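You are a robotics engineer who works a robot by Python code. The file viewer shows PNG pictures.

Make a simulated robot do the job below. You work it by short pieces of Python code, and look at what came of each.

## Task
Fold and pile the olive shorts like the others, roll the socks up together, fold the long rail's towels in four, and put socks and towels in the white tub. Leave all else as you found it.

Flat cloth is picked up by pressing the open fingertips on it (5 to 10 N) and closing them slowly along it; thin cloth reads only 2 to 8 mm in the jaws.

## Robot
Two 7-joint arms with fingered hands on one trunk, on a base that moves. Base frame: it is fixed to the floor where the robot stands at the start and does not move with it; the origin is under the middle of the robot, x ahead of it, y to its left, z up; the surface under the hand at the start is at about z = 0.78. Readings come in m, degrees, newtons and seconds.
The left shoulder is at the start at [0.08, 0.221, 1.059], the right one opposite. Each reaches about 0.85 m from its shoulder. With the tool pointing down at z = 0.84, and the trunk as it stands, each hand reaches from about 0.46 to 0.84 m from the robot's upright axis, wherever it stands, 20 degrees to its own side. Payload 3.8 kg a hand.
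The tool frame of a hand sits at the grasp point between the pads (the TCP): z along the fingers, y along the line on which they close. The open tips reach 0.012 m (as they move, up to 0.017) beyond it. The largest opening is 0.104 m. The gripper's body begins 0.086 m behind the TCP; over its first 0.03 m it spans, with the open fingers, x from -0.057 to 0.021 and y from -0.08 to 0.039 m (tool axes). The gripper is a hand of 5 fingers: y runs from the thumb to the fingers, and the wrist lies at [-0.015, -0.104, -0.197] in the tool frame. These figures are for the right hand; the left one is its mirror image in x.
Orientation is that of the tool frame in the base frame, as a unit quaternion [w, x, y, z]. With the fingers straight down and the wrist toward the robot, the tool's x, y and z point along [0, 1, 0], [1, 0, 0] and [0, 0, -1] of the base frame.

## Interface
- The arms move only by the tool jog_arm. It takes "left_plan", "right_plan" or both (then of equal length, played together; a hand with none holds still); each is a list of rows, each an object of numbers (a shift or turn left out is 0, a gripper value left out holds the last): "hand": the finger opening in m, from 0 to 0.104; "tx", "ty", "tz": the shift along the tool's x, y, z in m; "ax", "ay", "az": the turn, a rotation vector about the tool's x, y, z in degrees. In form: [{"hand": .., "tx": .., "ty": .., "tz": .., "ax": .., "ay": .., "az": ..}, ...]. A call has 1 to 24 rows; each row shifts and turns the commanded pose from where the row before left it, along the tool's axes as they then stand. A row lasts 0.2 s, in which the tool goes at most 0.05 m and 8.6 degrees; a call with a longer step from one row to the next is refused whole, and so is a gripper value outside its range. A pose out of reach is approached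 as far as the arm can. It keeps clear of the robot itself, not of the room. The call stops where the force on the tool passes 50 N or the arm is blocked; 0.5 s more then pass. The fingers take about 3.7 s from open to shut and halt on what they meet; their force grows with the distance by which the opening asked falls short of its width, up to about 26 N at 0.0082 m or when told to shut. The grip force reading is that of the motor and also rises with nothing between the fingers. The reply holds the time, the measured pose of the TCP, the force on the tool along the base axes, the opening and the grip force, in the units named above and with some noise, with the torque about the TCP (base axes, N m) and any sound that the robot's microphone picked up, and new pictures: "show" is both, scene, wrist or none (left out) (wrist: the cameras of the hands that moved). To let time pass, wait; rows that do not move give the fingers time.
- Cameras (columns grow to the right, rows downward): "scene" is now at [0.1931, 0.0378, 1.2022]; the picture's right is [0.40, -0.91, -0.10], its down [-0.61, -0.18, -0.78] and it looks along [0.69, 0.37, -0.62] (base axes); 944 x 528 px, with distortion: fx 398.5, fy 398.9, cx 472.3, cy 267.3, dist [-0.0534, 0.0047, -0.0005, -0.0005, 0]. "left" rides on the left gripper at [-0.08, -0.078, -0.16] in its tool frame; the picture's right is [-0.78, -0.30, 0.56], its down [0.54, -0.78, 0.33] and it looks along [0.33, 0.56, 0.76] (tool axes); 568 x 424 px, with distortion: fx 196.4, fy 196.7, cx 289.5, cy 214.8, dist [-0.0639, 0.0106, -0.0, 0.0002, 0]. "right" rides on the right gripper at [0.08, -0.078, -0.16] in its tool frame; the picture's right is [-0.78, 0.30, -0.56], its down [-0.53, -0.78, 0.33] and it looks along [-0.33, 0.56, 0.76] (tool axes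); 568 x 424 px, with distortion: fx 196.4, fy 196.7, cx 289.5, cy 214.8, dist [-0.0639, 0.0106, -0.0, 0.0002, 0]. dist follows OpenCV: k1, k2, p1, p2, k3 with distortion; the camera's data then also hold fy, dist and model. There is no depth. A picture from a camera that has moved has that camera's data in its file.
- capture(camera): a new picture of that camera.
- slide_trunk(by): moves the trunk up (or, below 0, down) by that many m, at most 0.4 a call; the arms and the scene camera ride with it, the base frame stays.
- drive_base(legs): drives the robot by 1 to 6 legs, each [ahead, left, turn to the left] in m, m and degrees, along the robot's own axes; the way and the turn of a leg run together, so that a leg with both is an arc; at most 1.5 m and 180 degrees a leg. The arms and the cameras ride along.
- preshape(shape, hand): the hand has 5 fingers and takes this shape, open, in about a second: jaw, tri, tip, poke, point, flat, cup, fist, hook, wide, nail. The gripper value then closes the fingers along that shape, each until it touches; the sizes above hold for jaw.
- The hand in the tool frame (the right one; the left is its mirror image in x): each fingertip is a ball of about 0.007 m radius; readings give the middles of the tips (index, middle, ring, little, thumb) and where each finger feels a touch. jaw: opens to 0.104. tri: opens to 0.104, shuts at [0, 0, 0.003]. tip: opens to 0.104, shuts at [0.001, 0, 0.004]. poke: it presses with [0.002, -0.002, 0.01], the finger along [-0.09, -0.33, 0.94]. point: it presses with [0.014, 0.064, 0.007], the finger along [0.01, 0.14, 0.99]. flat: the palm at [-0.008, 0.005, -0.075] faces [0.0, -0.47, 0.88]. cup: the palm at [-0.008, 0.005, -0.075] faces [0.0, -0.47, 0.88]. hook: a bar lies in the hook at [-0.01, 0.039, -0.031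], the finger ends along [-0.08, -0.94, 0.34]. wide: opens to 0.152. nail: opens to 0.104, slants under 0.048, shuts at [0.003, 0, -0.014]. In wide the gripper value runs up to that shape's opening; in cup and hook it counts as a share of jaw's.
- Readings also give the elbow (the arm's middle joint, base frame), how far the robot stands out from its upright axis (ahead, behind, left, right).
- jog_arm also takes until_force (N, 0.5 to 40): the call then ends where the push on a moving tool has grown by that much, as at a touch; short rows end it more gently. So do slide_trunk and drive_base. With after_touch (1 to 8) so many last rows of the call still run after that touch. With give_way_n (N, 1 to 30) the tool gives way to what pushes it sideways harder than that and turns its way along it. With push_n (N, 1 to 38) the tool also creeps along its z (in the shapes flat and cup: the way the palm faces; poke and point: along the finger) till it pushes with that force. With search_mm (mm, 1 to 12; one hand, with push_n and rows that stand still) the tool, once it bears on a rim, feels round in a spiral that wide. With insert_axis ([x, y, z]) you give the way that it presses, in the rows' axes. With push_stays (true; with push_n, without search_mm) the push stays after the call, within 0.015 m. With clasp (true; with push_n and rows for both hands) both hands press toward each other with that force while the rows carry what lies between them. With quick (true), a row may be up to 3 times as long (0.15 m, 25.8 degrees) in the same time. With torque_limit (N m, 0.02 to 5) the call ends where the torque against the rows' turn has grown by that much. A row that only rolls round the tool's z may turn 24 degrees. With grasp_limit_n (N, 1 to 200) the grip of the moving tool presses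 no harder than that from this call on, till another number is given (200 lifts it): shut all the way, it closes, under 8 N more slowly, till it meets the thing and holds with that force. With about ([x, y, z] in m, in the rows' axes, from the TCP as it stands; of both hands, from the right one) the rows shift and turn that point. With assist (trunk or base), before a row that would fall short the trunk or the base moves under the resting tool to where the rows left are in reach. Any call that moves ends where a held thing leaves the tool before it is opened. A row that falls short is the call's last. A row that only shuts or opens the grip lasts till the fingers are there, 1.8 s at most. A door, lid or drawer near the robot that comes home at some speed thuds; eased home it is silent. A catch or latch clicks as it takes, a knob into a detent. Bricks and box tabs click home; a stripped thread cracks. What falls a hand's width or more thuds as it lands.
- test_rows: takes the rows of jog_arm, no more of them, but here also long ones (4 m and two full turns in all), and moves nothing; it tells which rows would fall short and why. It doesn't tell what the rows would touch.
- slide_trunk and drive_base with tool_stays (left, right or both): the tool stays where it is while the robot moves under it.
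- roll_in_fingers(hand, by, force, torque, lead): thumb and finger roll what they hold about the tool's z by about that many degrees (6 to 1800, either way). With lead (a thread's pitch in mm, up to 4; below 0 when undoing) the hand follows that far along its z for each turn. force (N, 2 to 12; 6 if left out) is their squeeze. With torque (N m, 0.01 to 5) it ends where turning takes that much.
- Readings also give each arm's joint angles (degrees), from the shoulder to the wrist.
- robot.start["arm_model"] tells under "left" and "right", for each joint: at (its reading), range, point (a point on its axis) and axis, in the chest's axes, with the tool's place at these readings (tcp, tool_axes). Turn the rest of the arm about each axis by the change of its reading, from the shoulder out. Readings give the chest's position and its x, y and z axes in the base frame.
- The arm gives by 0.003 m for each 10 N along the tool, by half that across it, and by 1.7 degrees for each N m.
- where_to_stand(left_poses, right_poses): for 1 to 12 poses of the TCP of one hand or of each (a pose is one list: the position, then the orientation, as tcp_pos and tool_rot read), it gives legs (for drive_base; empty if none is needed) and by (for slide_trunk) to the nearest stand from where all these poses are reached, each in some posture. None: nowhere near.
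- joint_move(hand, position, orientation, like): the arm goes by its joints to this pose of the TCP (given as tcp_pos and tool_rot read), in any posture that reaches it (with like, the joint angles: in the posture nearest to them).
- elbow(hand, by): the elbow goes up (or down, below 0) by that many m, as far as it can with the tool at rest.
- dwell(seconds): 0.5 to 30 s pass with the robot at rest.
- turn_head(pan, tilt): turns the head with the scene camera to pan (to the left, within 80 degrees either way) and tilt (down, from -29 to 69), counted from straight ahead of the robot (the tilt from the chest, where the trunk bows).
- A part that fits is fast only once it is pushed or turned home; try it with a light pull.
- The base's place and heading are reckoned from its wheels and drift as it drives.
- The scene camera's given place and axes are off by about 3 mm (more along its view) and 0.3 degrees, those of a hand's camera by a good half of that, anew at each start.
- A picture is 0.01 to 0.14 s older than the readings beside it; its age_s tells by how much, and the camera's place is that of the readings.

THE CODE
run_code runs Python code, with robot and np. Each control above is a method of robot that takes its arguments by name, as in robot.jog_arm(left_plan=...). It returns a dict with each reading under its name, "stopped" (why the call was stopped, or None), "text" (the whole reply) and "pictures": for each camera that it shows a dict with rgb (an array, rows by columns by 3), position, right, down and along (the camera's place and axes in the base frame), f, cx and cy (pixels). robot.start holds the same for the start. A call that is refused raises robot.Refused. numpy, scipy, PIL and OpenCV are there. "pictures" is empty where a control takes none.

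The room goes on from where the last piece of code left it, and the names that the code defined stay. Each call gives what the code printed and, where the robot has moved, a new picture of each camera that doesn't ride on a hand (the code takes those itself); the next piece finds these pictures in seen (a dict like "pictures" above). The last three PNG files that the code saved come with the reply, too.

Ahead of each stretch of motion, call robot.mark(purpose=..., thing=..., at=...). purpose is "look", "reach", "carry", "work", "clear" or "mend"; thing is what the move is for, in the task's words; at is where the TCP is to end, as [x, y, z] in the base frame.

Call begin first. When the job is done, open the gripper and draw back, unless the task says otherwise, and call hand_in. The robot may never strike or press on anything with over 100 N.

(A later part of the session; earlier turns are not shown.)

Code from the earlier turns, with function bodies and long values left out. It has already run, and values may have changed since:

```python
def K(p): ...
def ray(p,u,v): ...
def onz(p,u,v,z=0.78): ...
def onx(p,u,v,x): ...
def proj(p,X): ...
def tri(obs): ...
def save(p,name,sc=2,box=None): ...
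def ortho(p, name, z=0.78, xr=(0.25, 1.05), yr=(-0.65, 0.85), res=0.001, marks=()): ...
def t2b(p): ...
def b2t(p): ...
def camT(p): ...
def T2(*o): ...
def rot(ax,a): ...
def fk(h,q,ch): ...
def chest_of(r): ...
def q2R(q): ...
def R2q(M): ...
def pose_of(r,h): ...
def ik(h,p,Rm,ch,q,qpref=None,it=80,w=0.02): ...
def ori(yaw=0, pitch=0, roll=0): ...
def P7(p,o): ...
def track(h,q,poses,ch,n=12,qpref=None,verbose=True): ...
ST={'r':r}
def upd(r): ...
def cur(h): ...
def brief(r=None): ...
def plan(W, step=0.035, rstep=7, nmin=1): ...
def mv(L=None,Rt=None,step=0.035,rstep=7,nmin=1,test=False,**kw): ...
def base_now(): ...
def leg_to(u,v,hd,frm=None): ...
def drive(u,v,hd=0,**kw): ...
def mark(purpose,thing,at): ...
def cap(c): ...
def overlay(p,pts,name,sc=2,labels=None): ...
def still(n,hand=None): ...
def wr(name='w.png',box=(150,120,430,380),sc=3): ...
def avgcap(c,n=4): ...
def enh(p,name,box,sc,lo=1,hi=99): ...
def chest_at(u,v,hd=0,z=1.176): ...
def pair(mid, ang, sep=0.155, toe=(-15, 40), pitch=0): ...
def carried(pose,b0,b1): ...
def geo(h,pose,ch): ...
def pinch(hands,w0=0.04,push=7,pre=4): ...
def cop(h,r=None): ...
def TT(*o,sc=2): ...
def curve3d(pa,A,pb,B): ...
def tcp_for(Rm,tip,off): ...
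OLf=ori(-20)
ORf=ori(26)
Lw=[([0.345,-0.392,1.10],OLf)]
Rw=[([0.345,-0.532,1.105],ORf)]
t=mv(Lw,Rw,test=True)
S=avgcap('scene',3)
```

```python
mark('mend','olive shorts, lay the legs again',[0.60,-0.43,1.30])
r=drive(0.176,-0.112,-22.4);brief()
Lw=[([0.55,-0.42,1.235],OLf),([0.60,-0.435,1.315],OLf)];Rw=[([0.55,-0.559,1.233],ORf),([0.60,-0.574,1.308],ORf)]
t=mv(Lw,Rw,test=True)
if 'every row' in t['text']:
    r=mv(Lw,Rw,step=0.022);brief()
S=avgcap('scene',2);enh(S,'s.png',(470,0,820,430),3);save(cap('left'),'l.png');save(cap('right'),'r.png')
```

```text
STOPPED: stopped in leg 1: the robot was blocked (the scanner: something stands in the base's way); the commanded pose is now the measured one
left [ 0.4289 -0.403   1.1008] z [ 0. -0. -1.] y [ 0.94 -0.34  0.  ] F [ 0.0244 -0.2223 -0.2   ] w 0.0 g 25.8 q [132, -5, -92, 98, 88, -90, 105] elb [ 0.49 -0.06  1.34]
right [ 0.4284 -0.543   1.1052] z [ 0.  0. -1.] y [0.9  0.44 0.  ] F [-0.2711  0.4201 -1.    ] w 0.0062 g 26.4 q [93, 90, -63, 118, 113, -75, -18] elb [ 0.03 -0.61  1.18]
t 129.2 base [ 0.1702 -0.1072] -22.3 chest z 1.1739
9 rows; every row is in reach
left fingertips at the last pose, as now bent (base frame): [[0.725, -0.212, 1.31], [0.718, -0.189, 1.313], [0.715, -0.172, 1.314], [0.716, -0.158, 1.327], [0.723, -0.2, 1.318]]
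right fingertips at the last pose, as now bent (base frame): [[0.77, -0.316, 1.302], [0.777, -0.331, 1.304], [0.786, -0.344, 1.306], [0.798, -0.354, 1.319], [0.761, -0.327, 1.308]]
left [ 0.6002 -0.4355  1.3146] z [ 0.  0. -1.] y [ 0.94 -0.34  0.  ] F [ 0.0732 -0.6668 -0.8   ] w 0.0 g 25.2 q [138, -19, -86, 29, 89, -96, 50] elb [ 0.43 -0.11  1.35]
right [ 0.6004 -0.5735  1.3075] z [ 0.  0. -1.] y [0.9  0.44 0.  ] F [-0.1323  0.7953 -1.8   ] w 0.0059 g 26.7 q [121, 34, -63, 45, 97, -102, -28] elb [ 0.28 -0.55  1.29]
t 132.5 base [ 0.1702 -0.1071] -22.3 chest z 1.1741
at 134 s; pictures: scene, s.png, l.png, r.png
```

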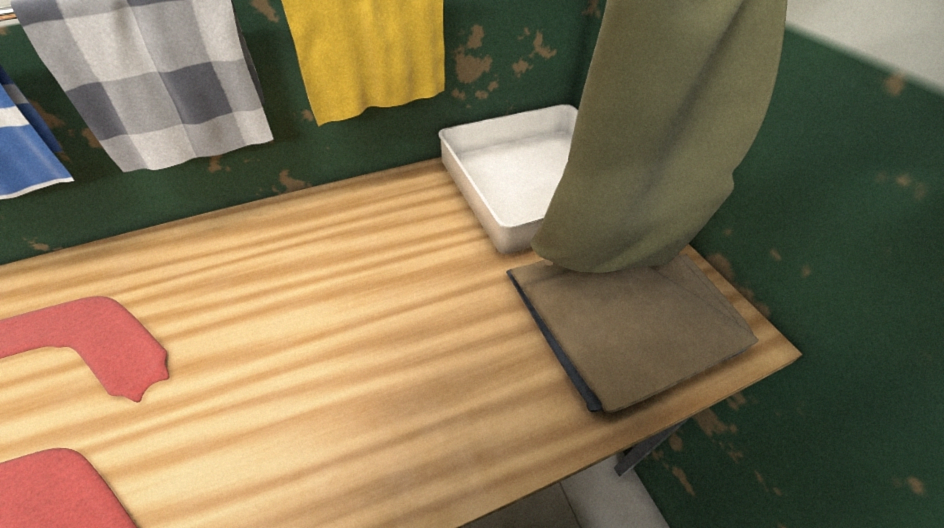

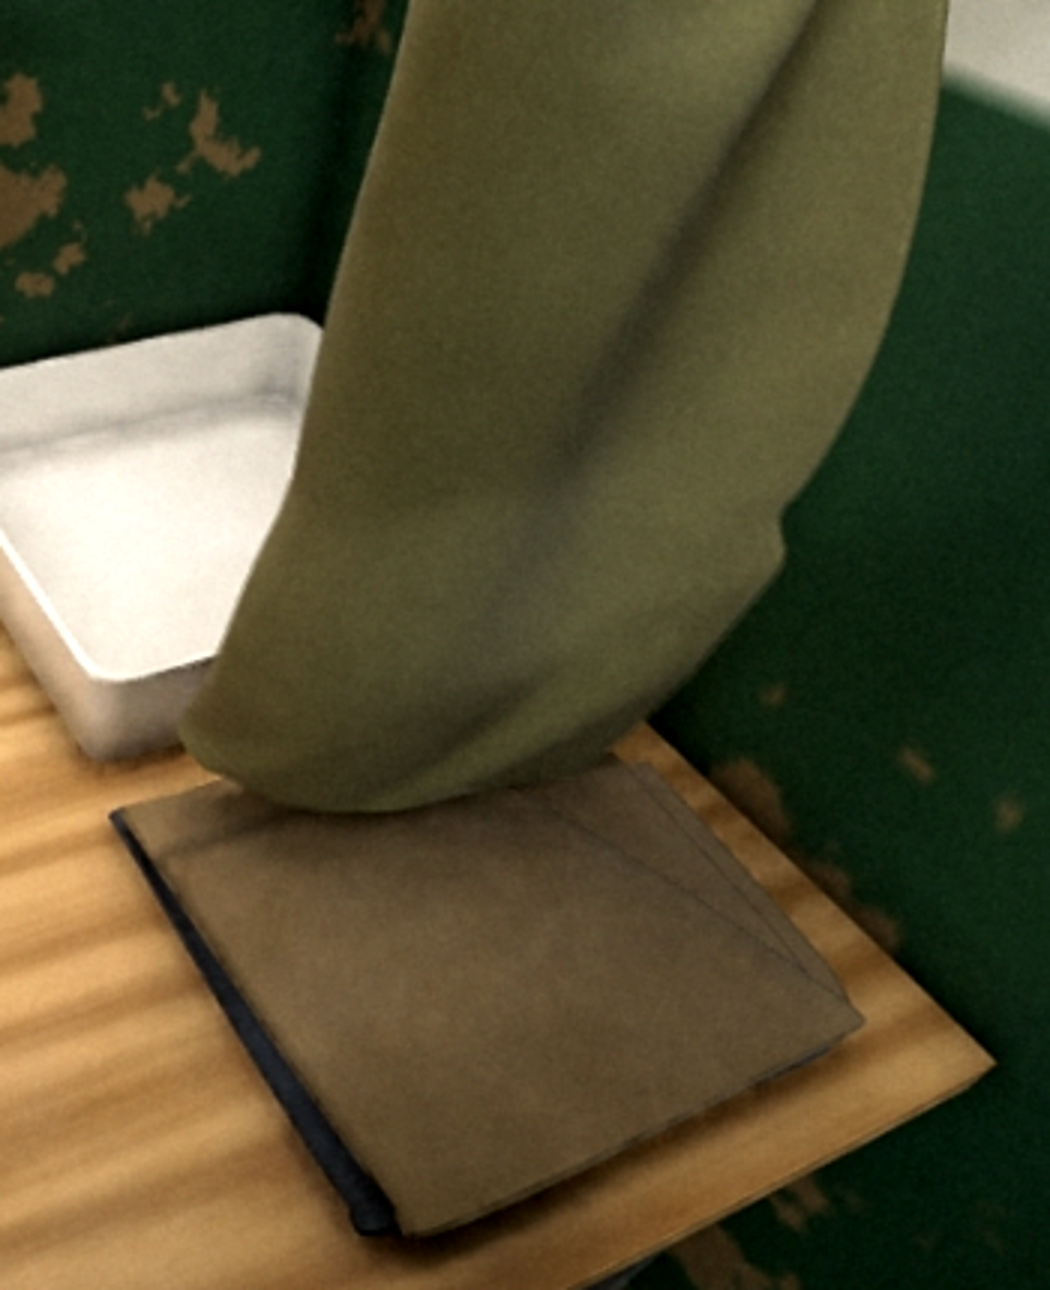

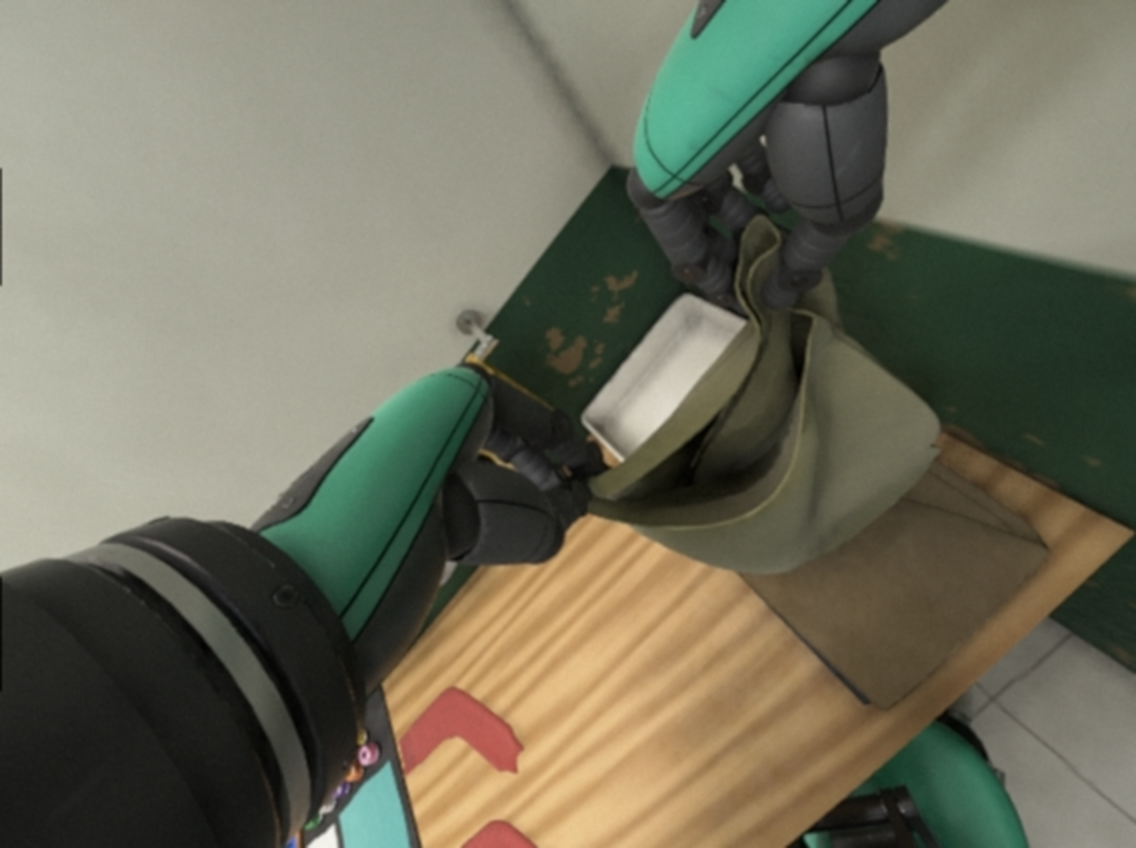

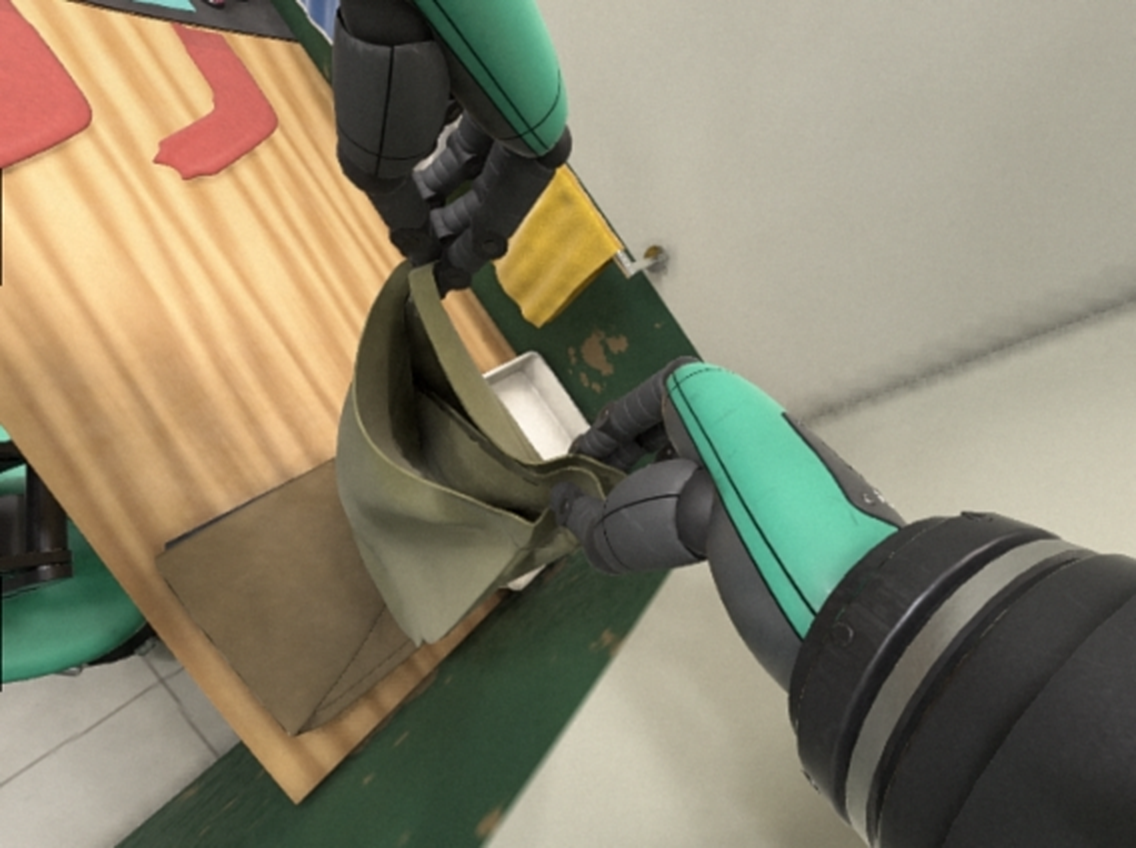

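```python
Lw=[([0.585,-0.448,1.29],OLf),([0.51,-0.435,1.225],OLf),([0.43,-0.415,1.155],OLf)]
Rw=[([0.585,-0.587,1.286],ORf),([0.51,-0.574,1.225],ORf),([0.43,-0.554,1.158],ORf)]
t=mv(Lw,Rw,test=True)
if 'every row' in t['text']:
    mark('work','olive shorts, lay the legs on the pile',[0.43,-0.415,1.155])
    r=mv(Lw,Rw,step=0.016);brief()
S=avgcap('scene',3);enh(S,'s.png',(470,130,800,400),4.5);ortho(S,'o0.png',z=0.815,xr=(0.3,0.8),yr=(-0.8,-0.25),res=0.0005)
```

```text
8 rows; every row is in reach
left fingertips at the last pose, as now bent (base frame): [[0.557, -0.252, 1.15], [0.55, -0.229, 1.153], [0.548, -0.212, 1.154], [0.549, -0.198, 1.167], [0.555, -0.24, 1.158]]
right fingertips at the last pose, as now bent (base frame): [[0.603, -0.357, 1.153], [0.609, -0.372, 1.155], [0.619, -0.385, 1.157], [0.63, -0.395, 1.17], [0.594, -0.368, 1.159]]
left [ 0.4304 -0.4146  1.1554] z [-0.   -0.01 -1.  ] y [ 0.94 -0.34 -0.  ] F [ 0.1773 -0.3854 -0.5   ] w 0.0 g 26.1 q [136, -6, -88, 91, 92, -93, 99] elb [ 0.48 -0.06  1.35]
right [ 0.4298 -0.5539  1.1583] z [-0. -0. -1.] y [ 0.9   0.44 -0.  ] F [ 0.2326  0.3405 -1.2   ] w 0.0059 g 26.2 q [96, 85, -57, 111, 114, -85, -16] elb [ 0.06 -0.62  1.18]
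t 141.4 base [ 0.1702 -0.1072] -22.3 chest z 1.1742
at 142 s; pictures: scene, s.png, o0.png
```

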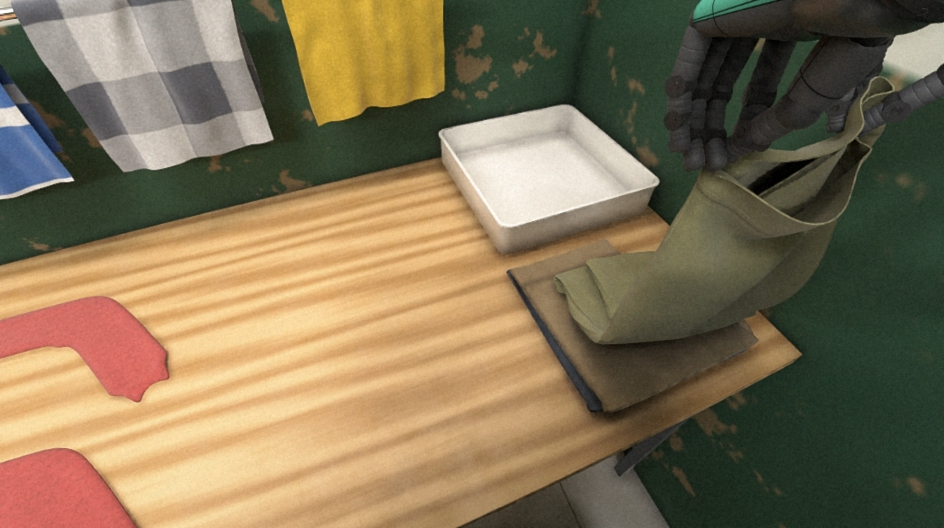

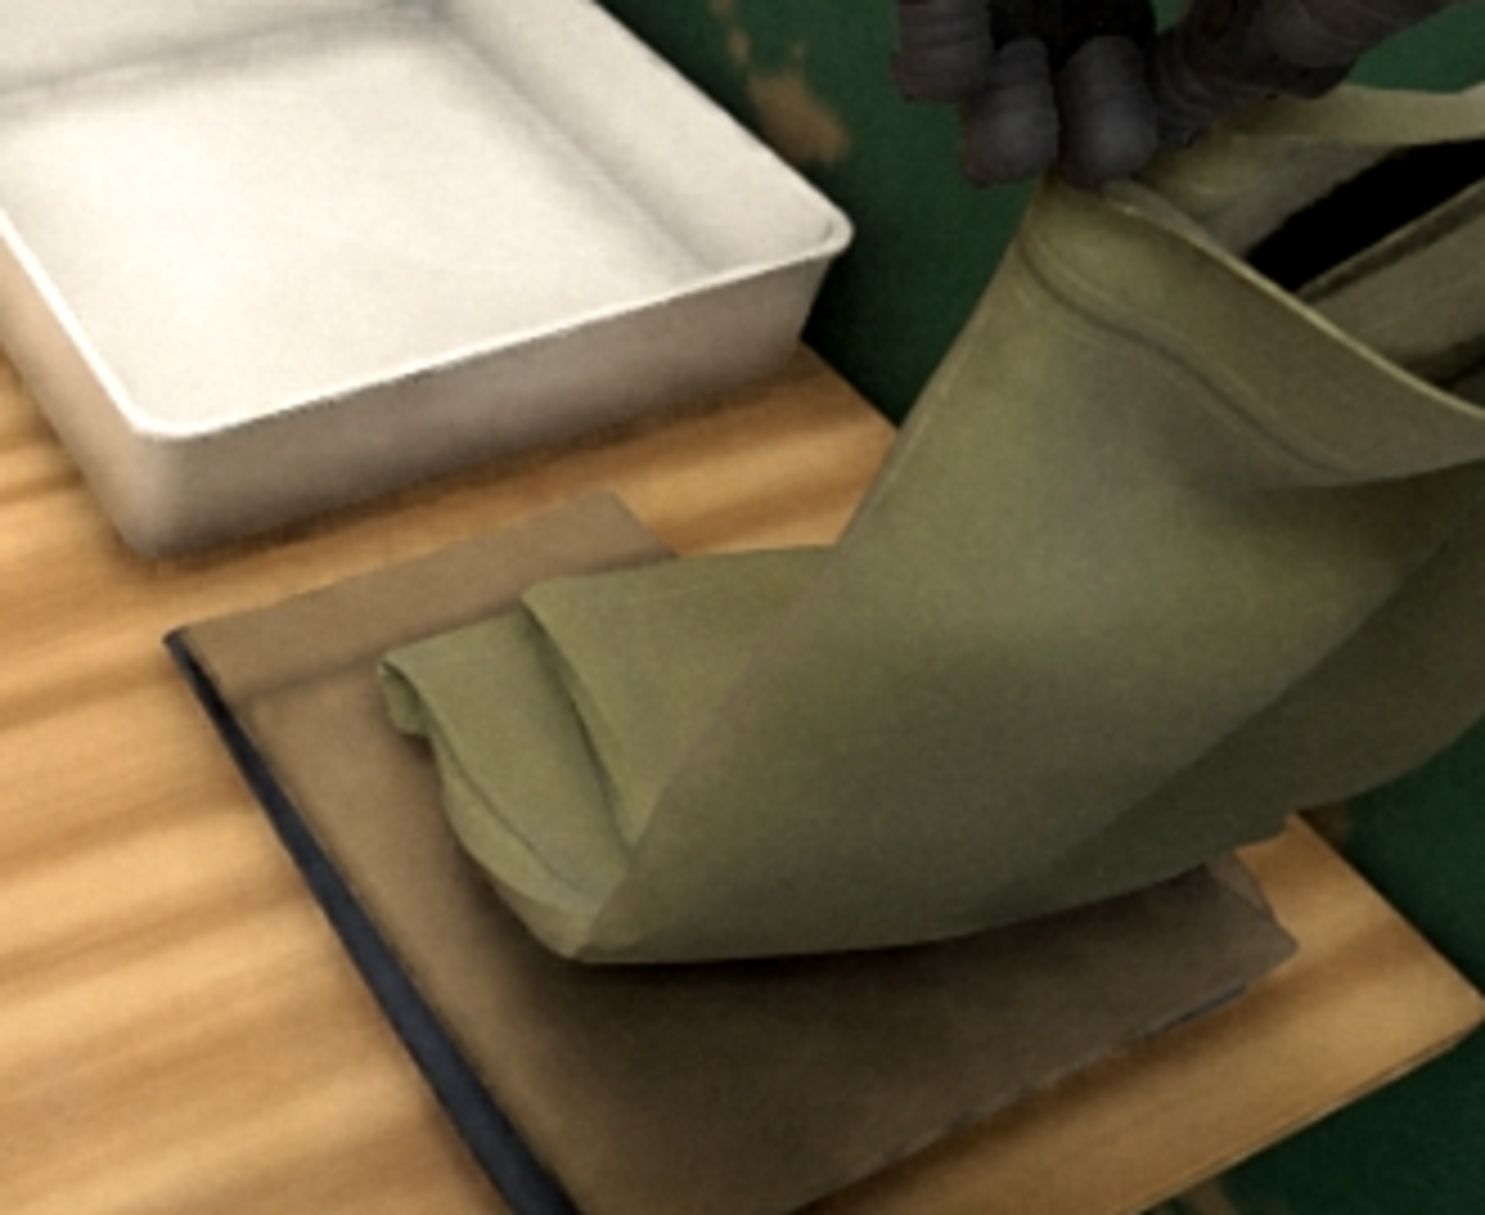

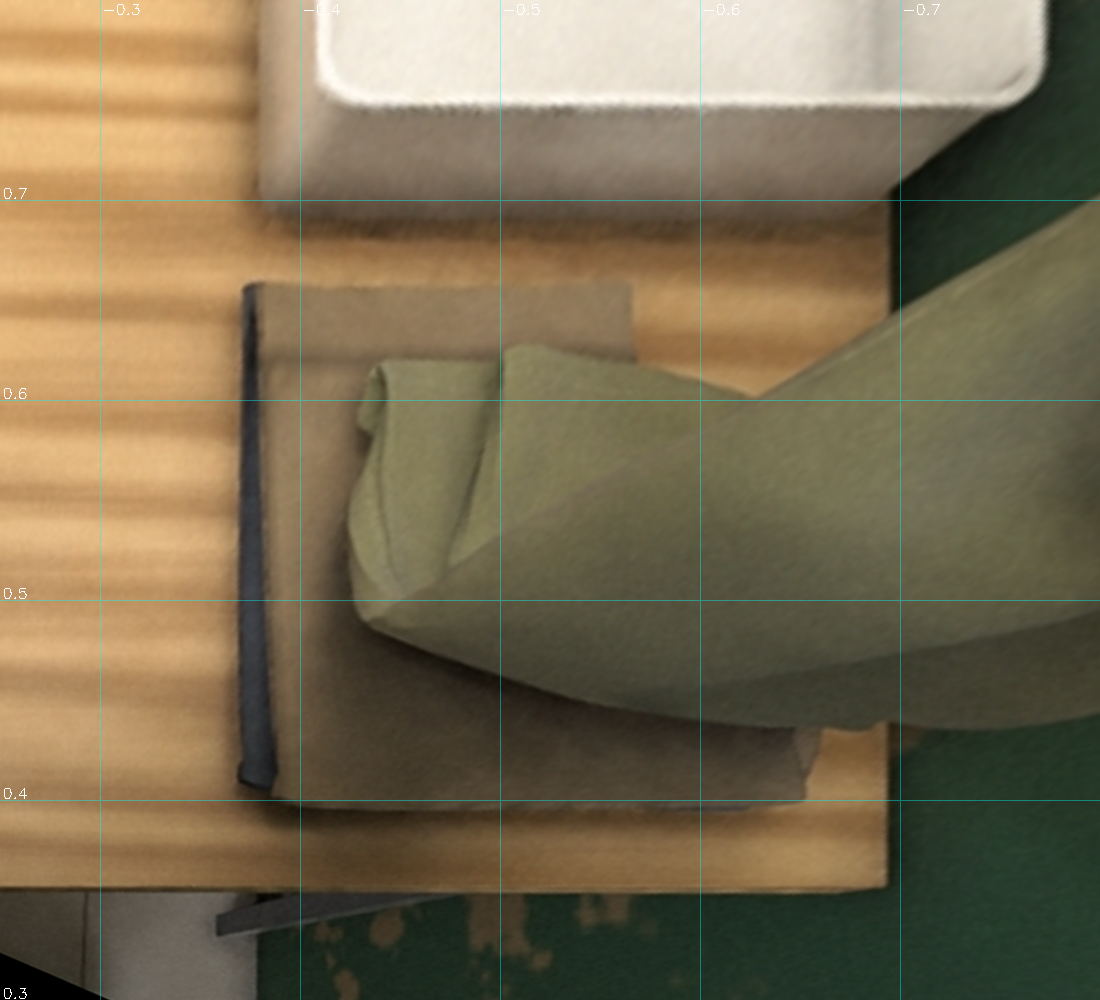

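```python
Lw=[([0.375,-0.402,1.075],OLf)];Rw=[([0.375,-0.54,1.075],ORf)]
t=mv(Lw,Rw,test=True)
if 'every row' in t['text']:
    r=mv(Lw,Rw,step=0.016);brief()
S=avgcap('scene',4);Lc=avgcap('left');Rc_=avgcap('right')
enh(S,'s.png',(490,200,820,440),4.5);enh(Lc,'l.png',(270,90,480,300),5);enh(Rc_,'r.png',(160,130,370,340),5)
```

```text
3 rows; every row is in reach
left fingertips at the last pose, as now bent (base frame): [[0.501, -0.259, 1.07], [0.494, -0.236, 1.073], [0.492, -0.219, 1.074], [0.493, -0.205, 1.087], [0.499, -0.247, 1.078]]
right fingertips at the last pose, as now bent (base frame): [[0.547, -0.363, 1.07], [0.553, -0.378, 1.071], [0.563, -0.391, 1.073], [0.574, -0.401, 1.086], [0.538, -0.374, 1.075]]
left [ 0.3753 -0.4025  1.0747] z [ 0.    0.01 -1.  ] y [ 0.94 -0.34  0.  ] F [ 0.1529 -0.1632 -0.3   ] w 0.0 g 26.0 q [133, -11, -92, 101, 90, -90, 114] elb [ 0.47 -0.09  1.34]
right [ 0.3748 -0.5398  1.0754] z [ 0.  0. -1.] y [0.9  0.44 0.  ] F [-0.0591  0.1285 -0.9   ] w 0.0059 g 26.1 q [92, 105, -67, 127, 118, -70, -25] elb [-0.03 -0.58  1.18]
t 144.5 base [ 0.1702 -0.1072] -22.3 chest z 1.1743
at 145 s; pictures: scene, s.png, l.png, r.png
```

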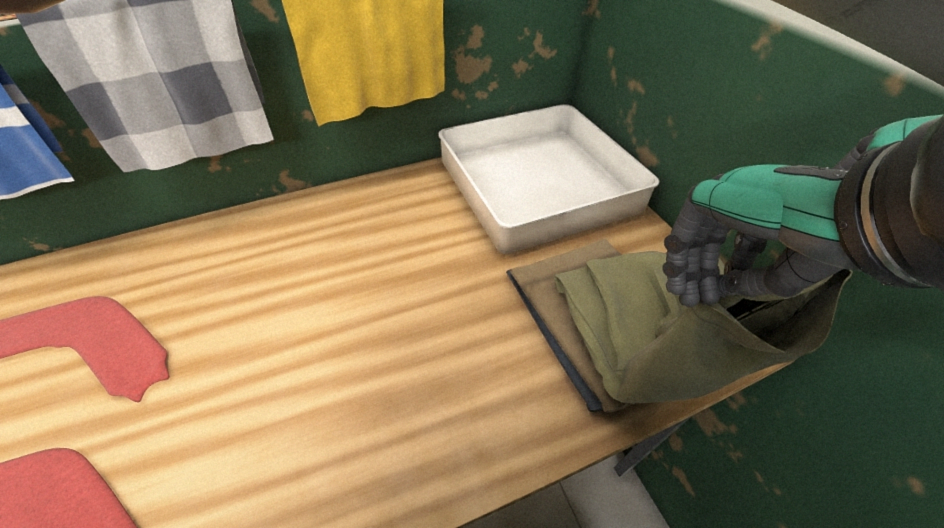

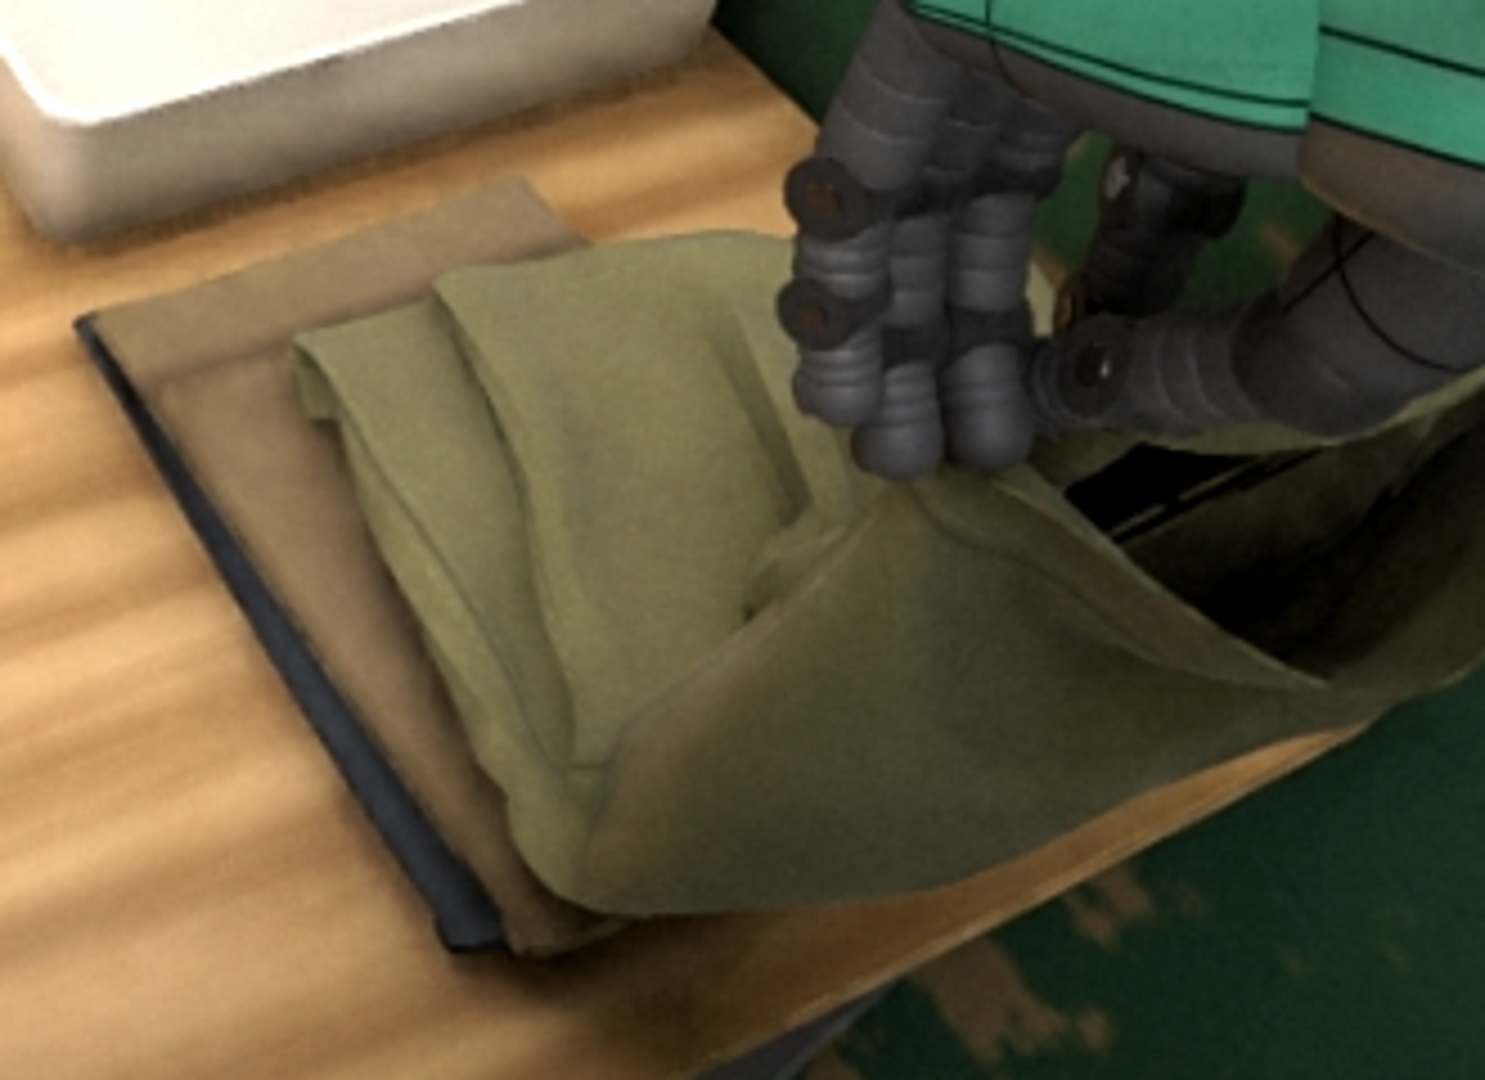

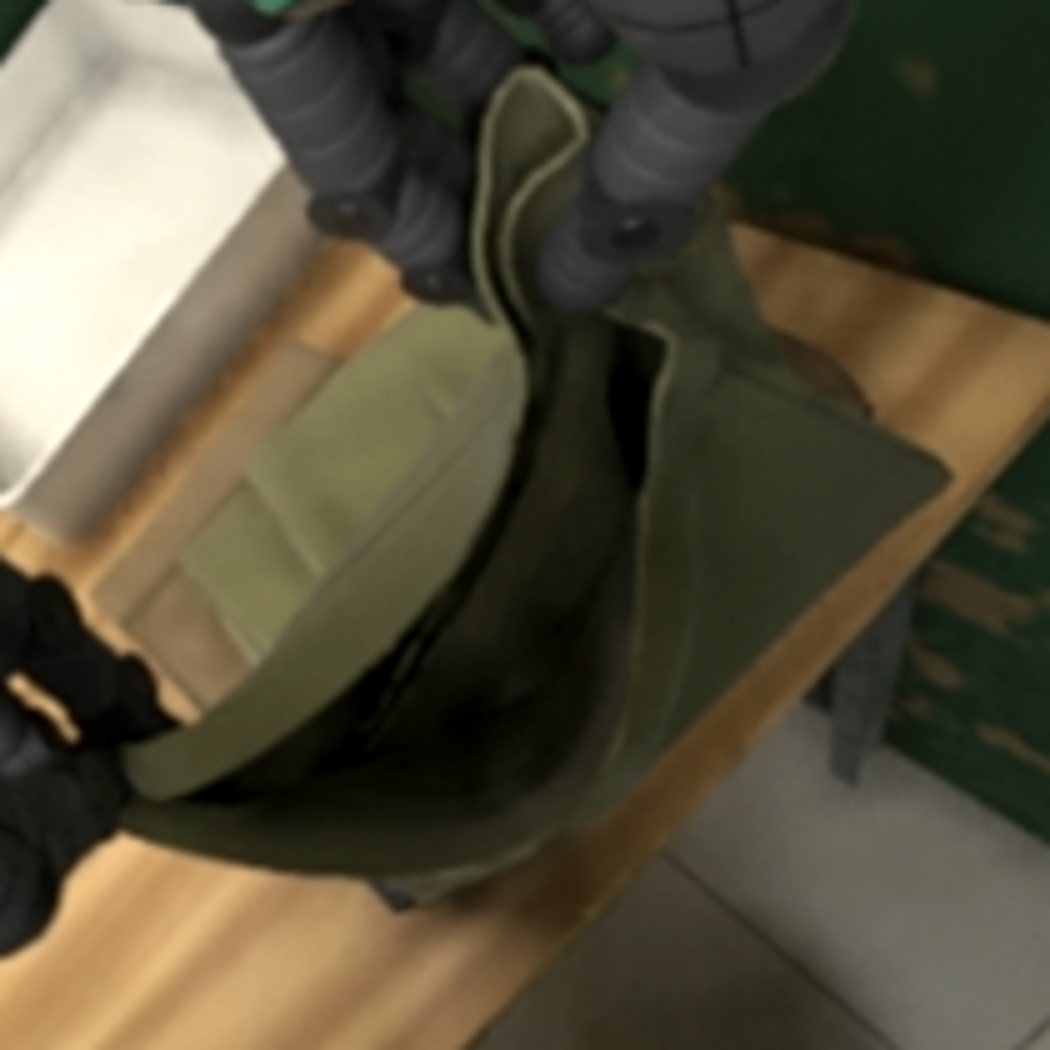

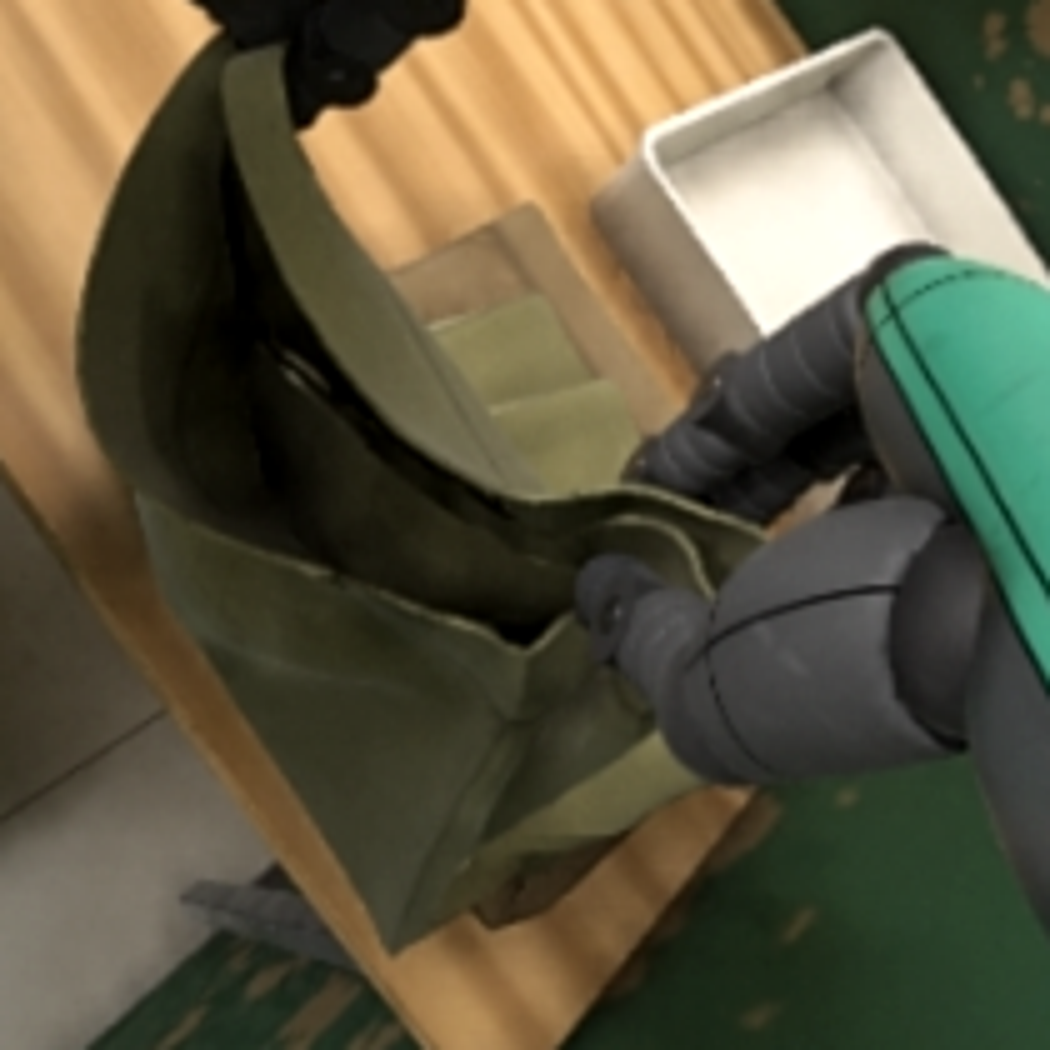

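```python
ortho(S,'o0.png',z=0.82,xr=(0.3,0.8),yr=(-0.8,-0.25),res=0.0005)
def Z(box,sc,x,y): return (box[0]+x/sc)*2,(box[1]+y/sc)*2
sb=(490,200);lb=(270,90);rb=(160,130)
print('top inner corner');TT((S,*Z(sb,4.5,435,282)),(Lc,*Z(lb,5,243,470)),(Rc_,*Z(rb,5,615,380)))
print('bottom inner corner');TT((S,*Z(sb,4.5,295,340)),(Lc,*Z(lb,5,180,548)),(Rc_,*Z(rb,5,542,293)))
print('tan corner');TT((S,*Z(sb,4.5,95,315)),(Lc,*Z(lb,5,88,598)),(Rc_,*Z(rb,5,535,203)))
print('tan corner r');TT((S,*Z(sb,4.5,522,178)),(Lc,*Z(lb,5,298,338)))
print(ST['r']['left_fingertips'])
```

```text
top inner corner
   [ 0.6183 -0.4999  0.8181] [[0.1, 1.2], [-0.9, -1.4], [-0.9, 0.2]]
bottom inner corner
   [ 0.6166 -0.4415  0.815 ] [[0.5, 0.8], [-1.1, 0.6], [0.7, 0.8]]
tan corner
   [ 0.6649 -0.3872  0.7979] [[0.3, 2.0], [-0.9, -1.0], [-0.2, 0.1]]
tan corner r
   [ 0.6709 -0.5838  0.7895] [[0.2, 1.8], [-0.7, -0.9]]
[[-0.0117, 0.0097, 0.0051], [0.0113, 0.0028, 0.0017], [0.0283, 0.0012, 0.0011], [0.0416, 0.0016, -0.0124], [0.0002, 0.0077, -0.003]]
at 145 s; pictures: o0.png
```

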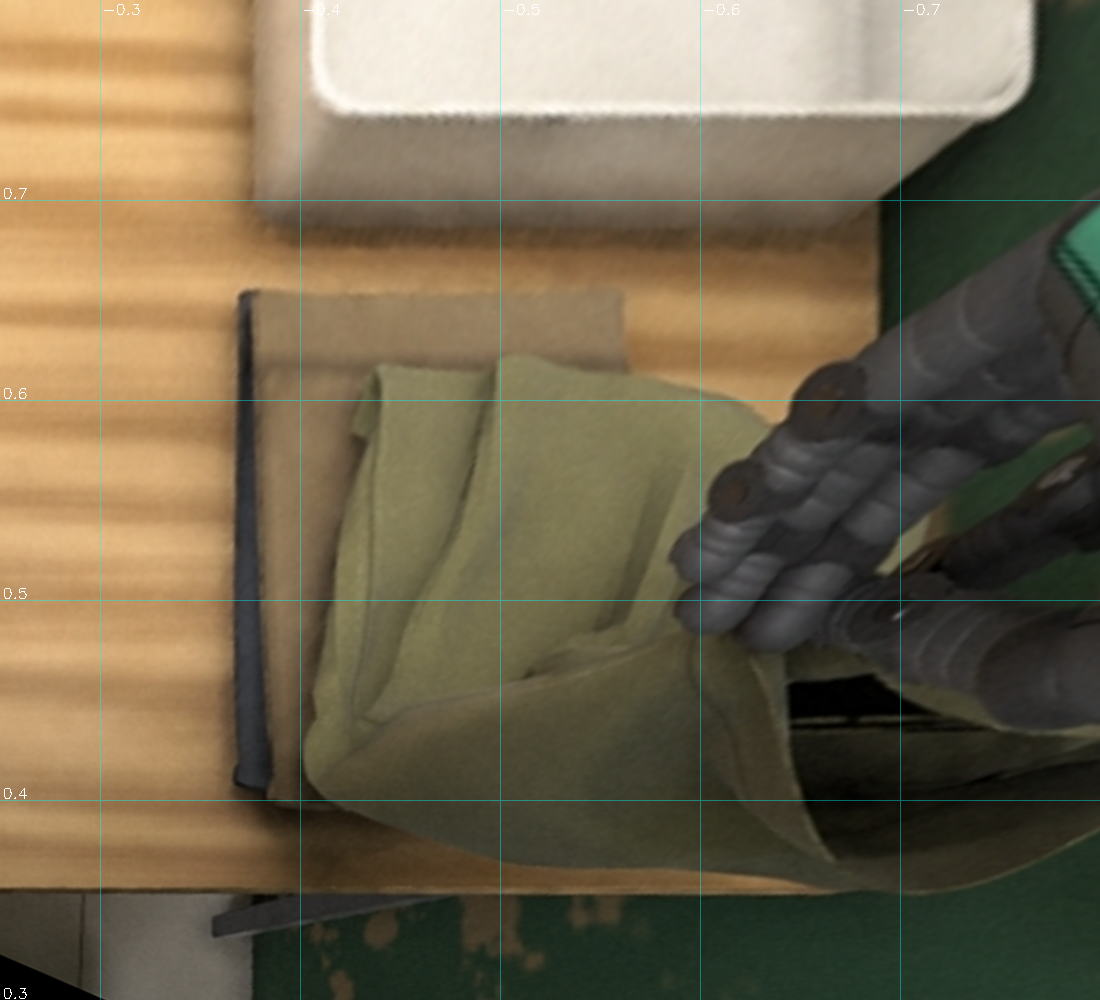

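```python
ORp=ori(20,-25);OLp=ori(-20,-5)
Lw=[([0.48,-0.415,0.97],OLf),([0.575,-0.428,0.862],OLp)];Rw=[([0.48,-0.552,0.97],ori(24,-8)),([0.59,-0.563,0.85],ORp)]
t=mv(Lw+[([0.60,-0.36,0.835],OLp),([0.655,-0.395,0.84],OLp)],Rw+[([0.60,-0.495,0.82],ORp),([0.655,-0.533,0.84],ori(20,-10))],test=True)
if 'every row' in t['text']:
    mark('work','olive shorts, fold the waist over',[0.655,-0.533,0.84])
    r=mv(Lw,Rw,step=0.02);brief()
    S=avgcap('scene',3);Lc=avgcap('left',2);Rc_=avgcap('right',2)
    enh(S,'s.png',(480,160,810,440),4);save(Lc,'l.png');save(Rc_,'r.png')
```

```text
16 rows; every row is in reach
left fingertips at the last pose, as now bent (base frame): [[0.76, -0.154, 0.834], [0.753, -0.131, 0.837], [0.751, -0.114, 0.838], [0.753, -0.1, 0.851], [0.759, -0.142, 0.842]]
right fingertips at the last pose, as now bent (base frame): [[0.808, -0.263, 0.831], [0.813, -0.278, 0.834], [0.821, -0.292, 0.836], [0.834, -0.301, 0.849], [0.799, -0.272, 0.839]]
left [ 0.5752 -0.4268  0.8617] z [-0.08  0.02 -1.  ] y [ 0.94 -0.34 -0.09] F [ 0.0282 -1.0767 -0.5   ] w 0.0 g 26.2 q [88, 0, -97, 80, 50, -79, 89] elb [ 0.55 -0.06  1.12]
right [ 0.5886 -0.5647  0.8493] z [-0.4  -0.14 -0.9 ] y [ 0.85  0.3  -0.43] F [-1.119   1.5868  1.2   ] w 0.0059 g 25.7 q [82, 45, -83, 73, 84, -72, -14] elb [ 0.26 -0.59  1.11]
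t 148.4 base [ 0.1702 -0.1071] -22.3 chest z 1.1738
at 149 s; pictures: scene, s.png, l.png, r.png
```

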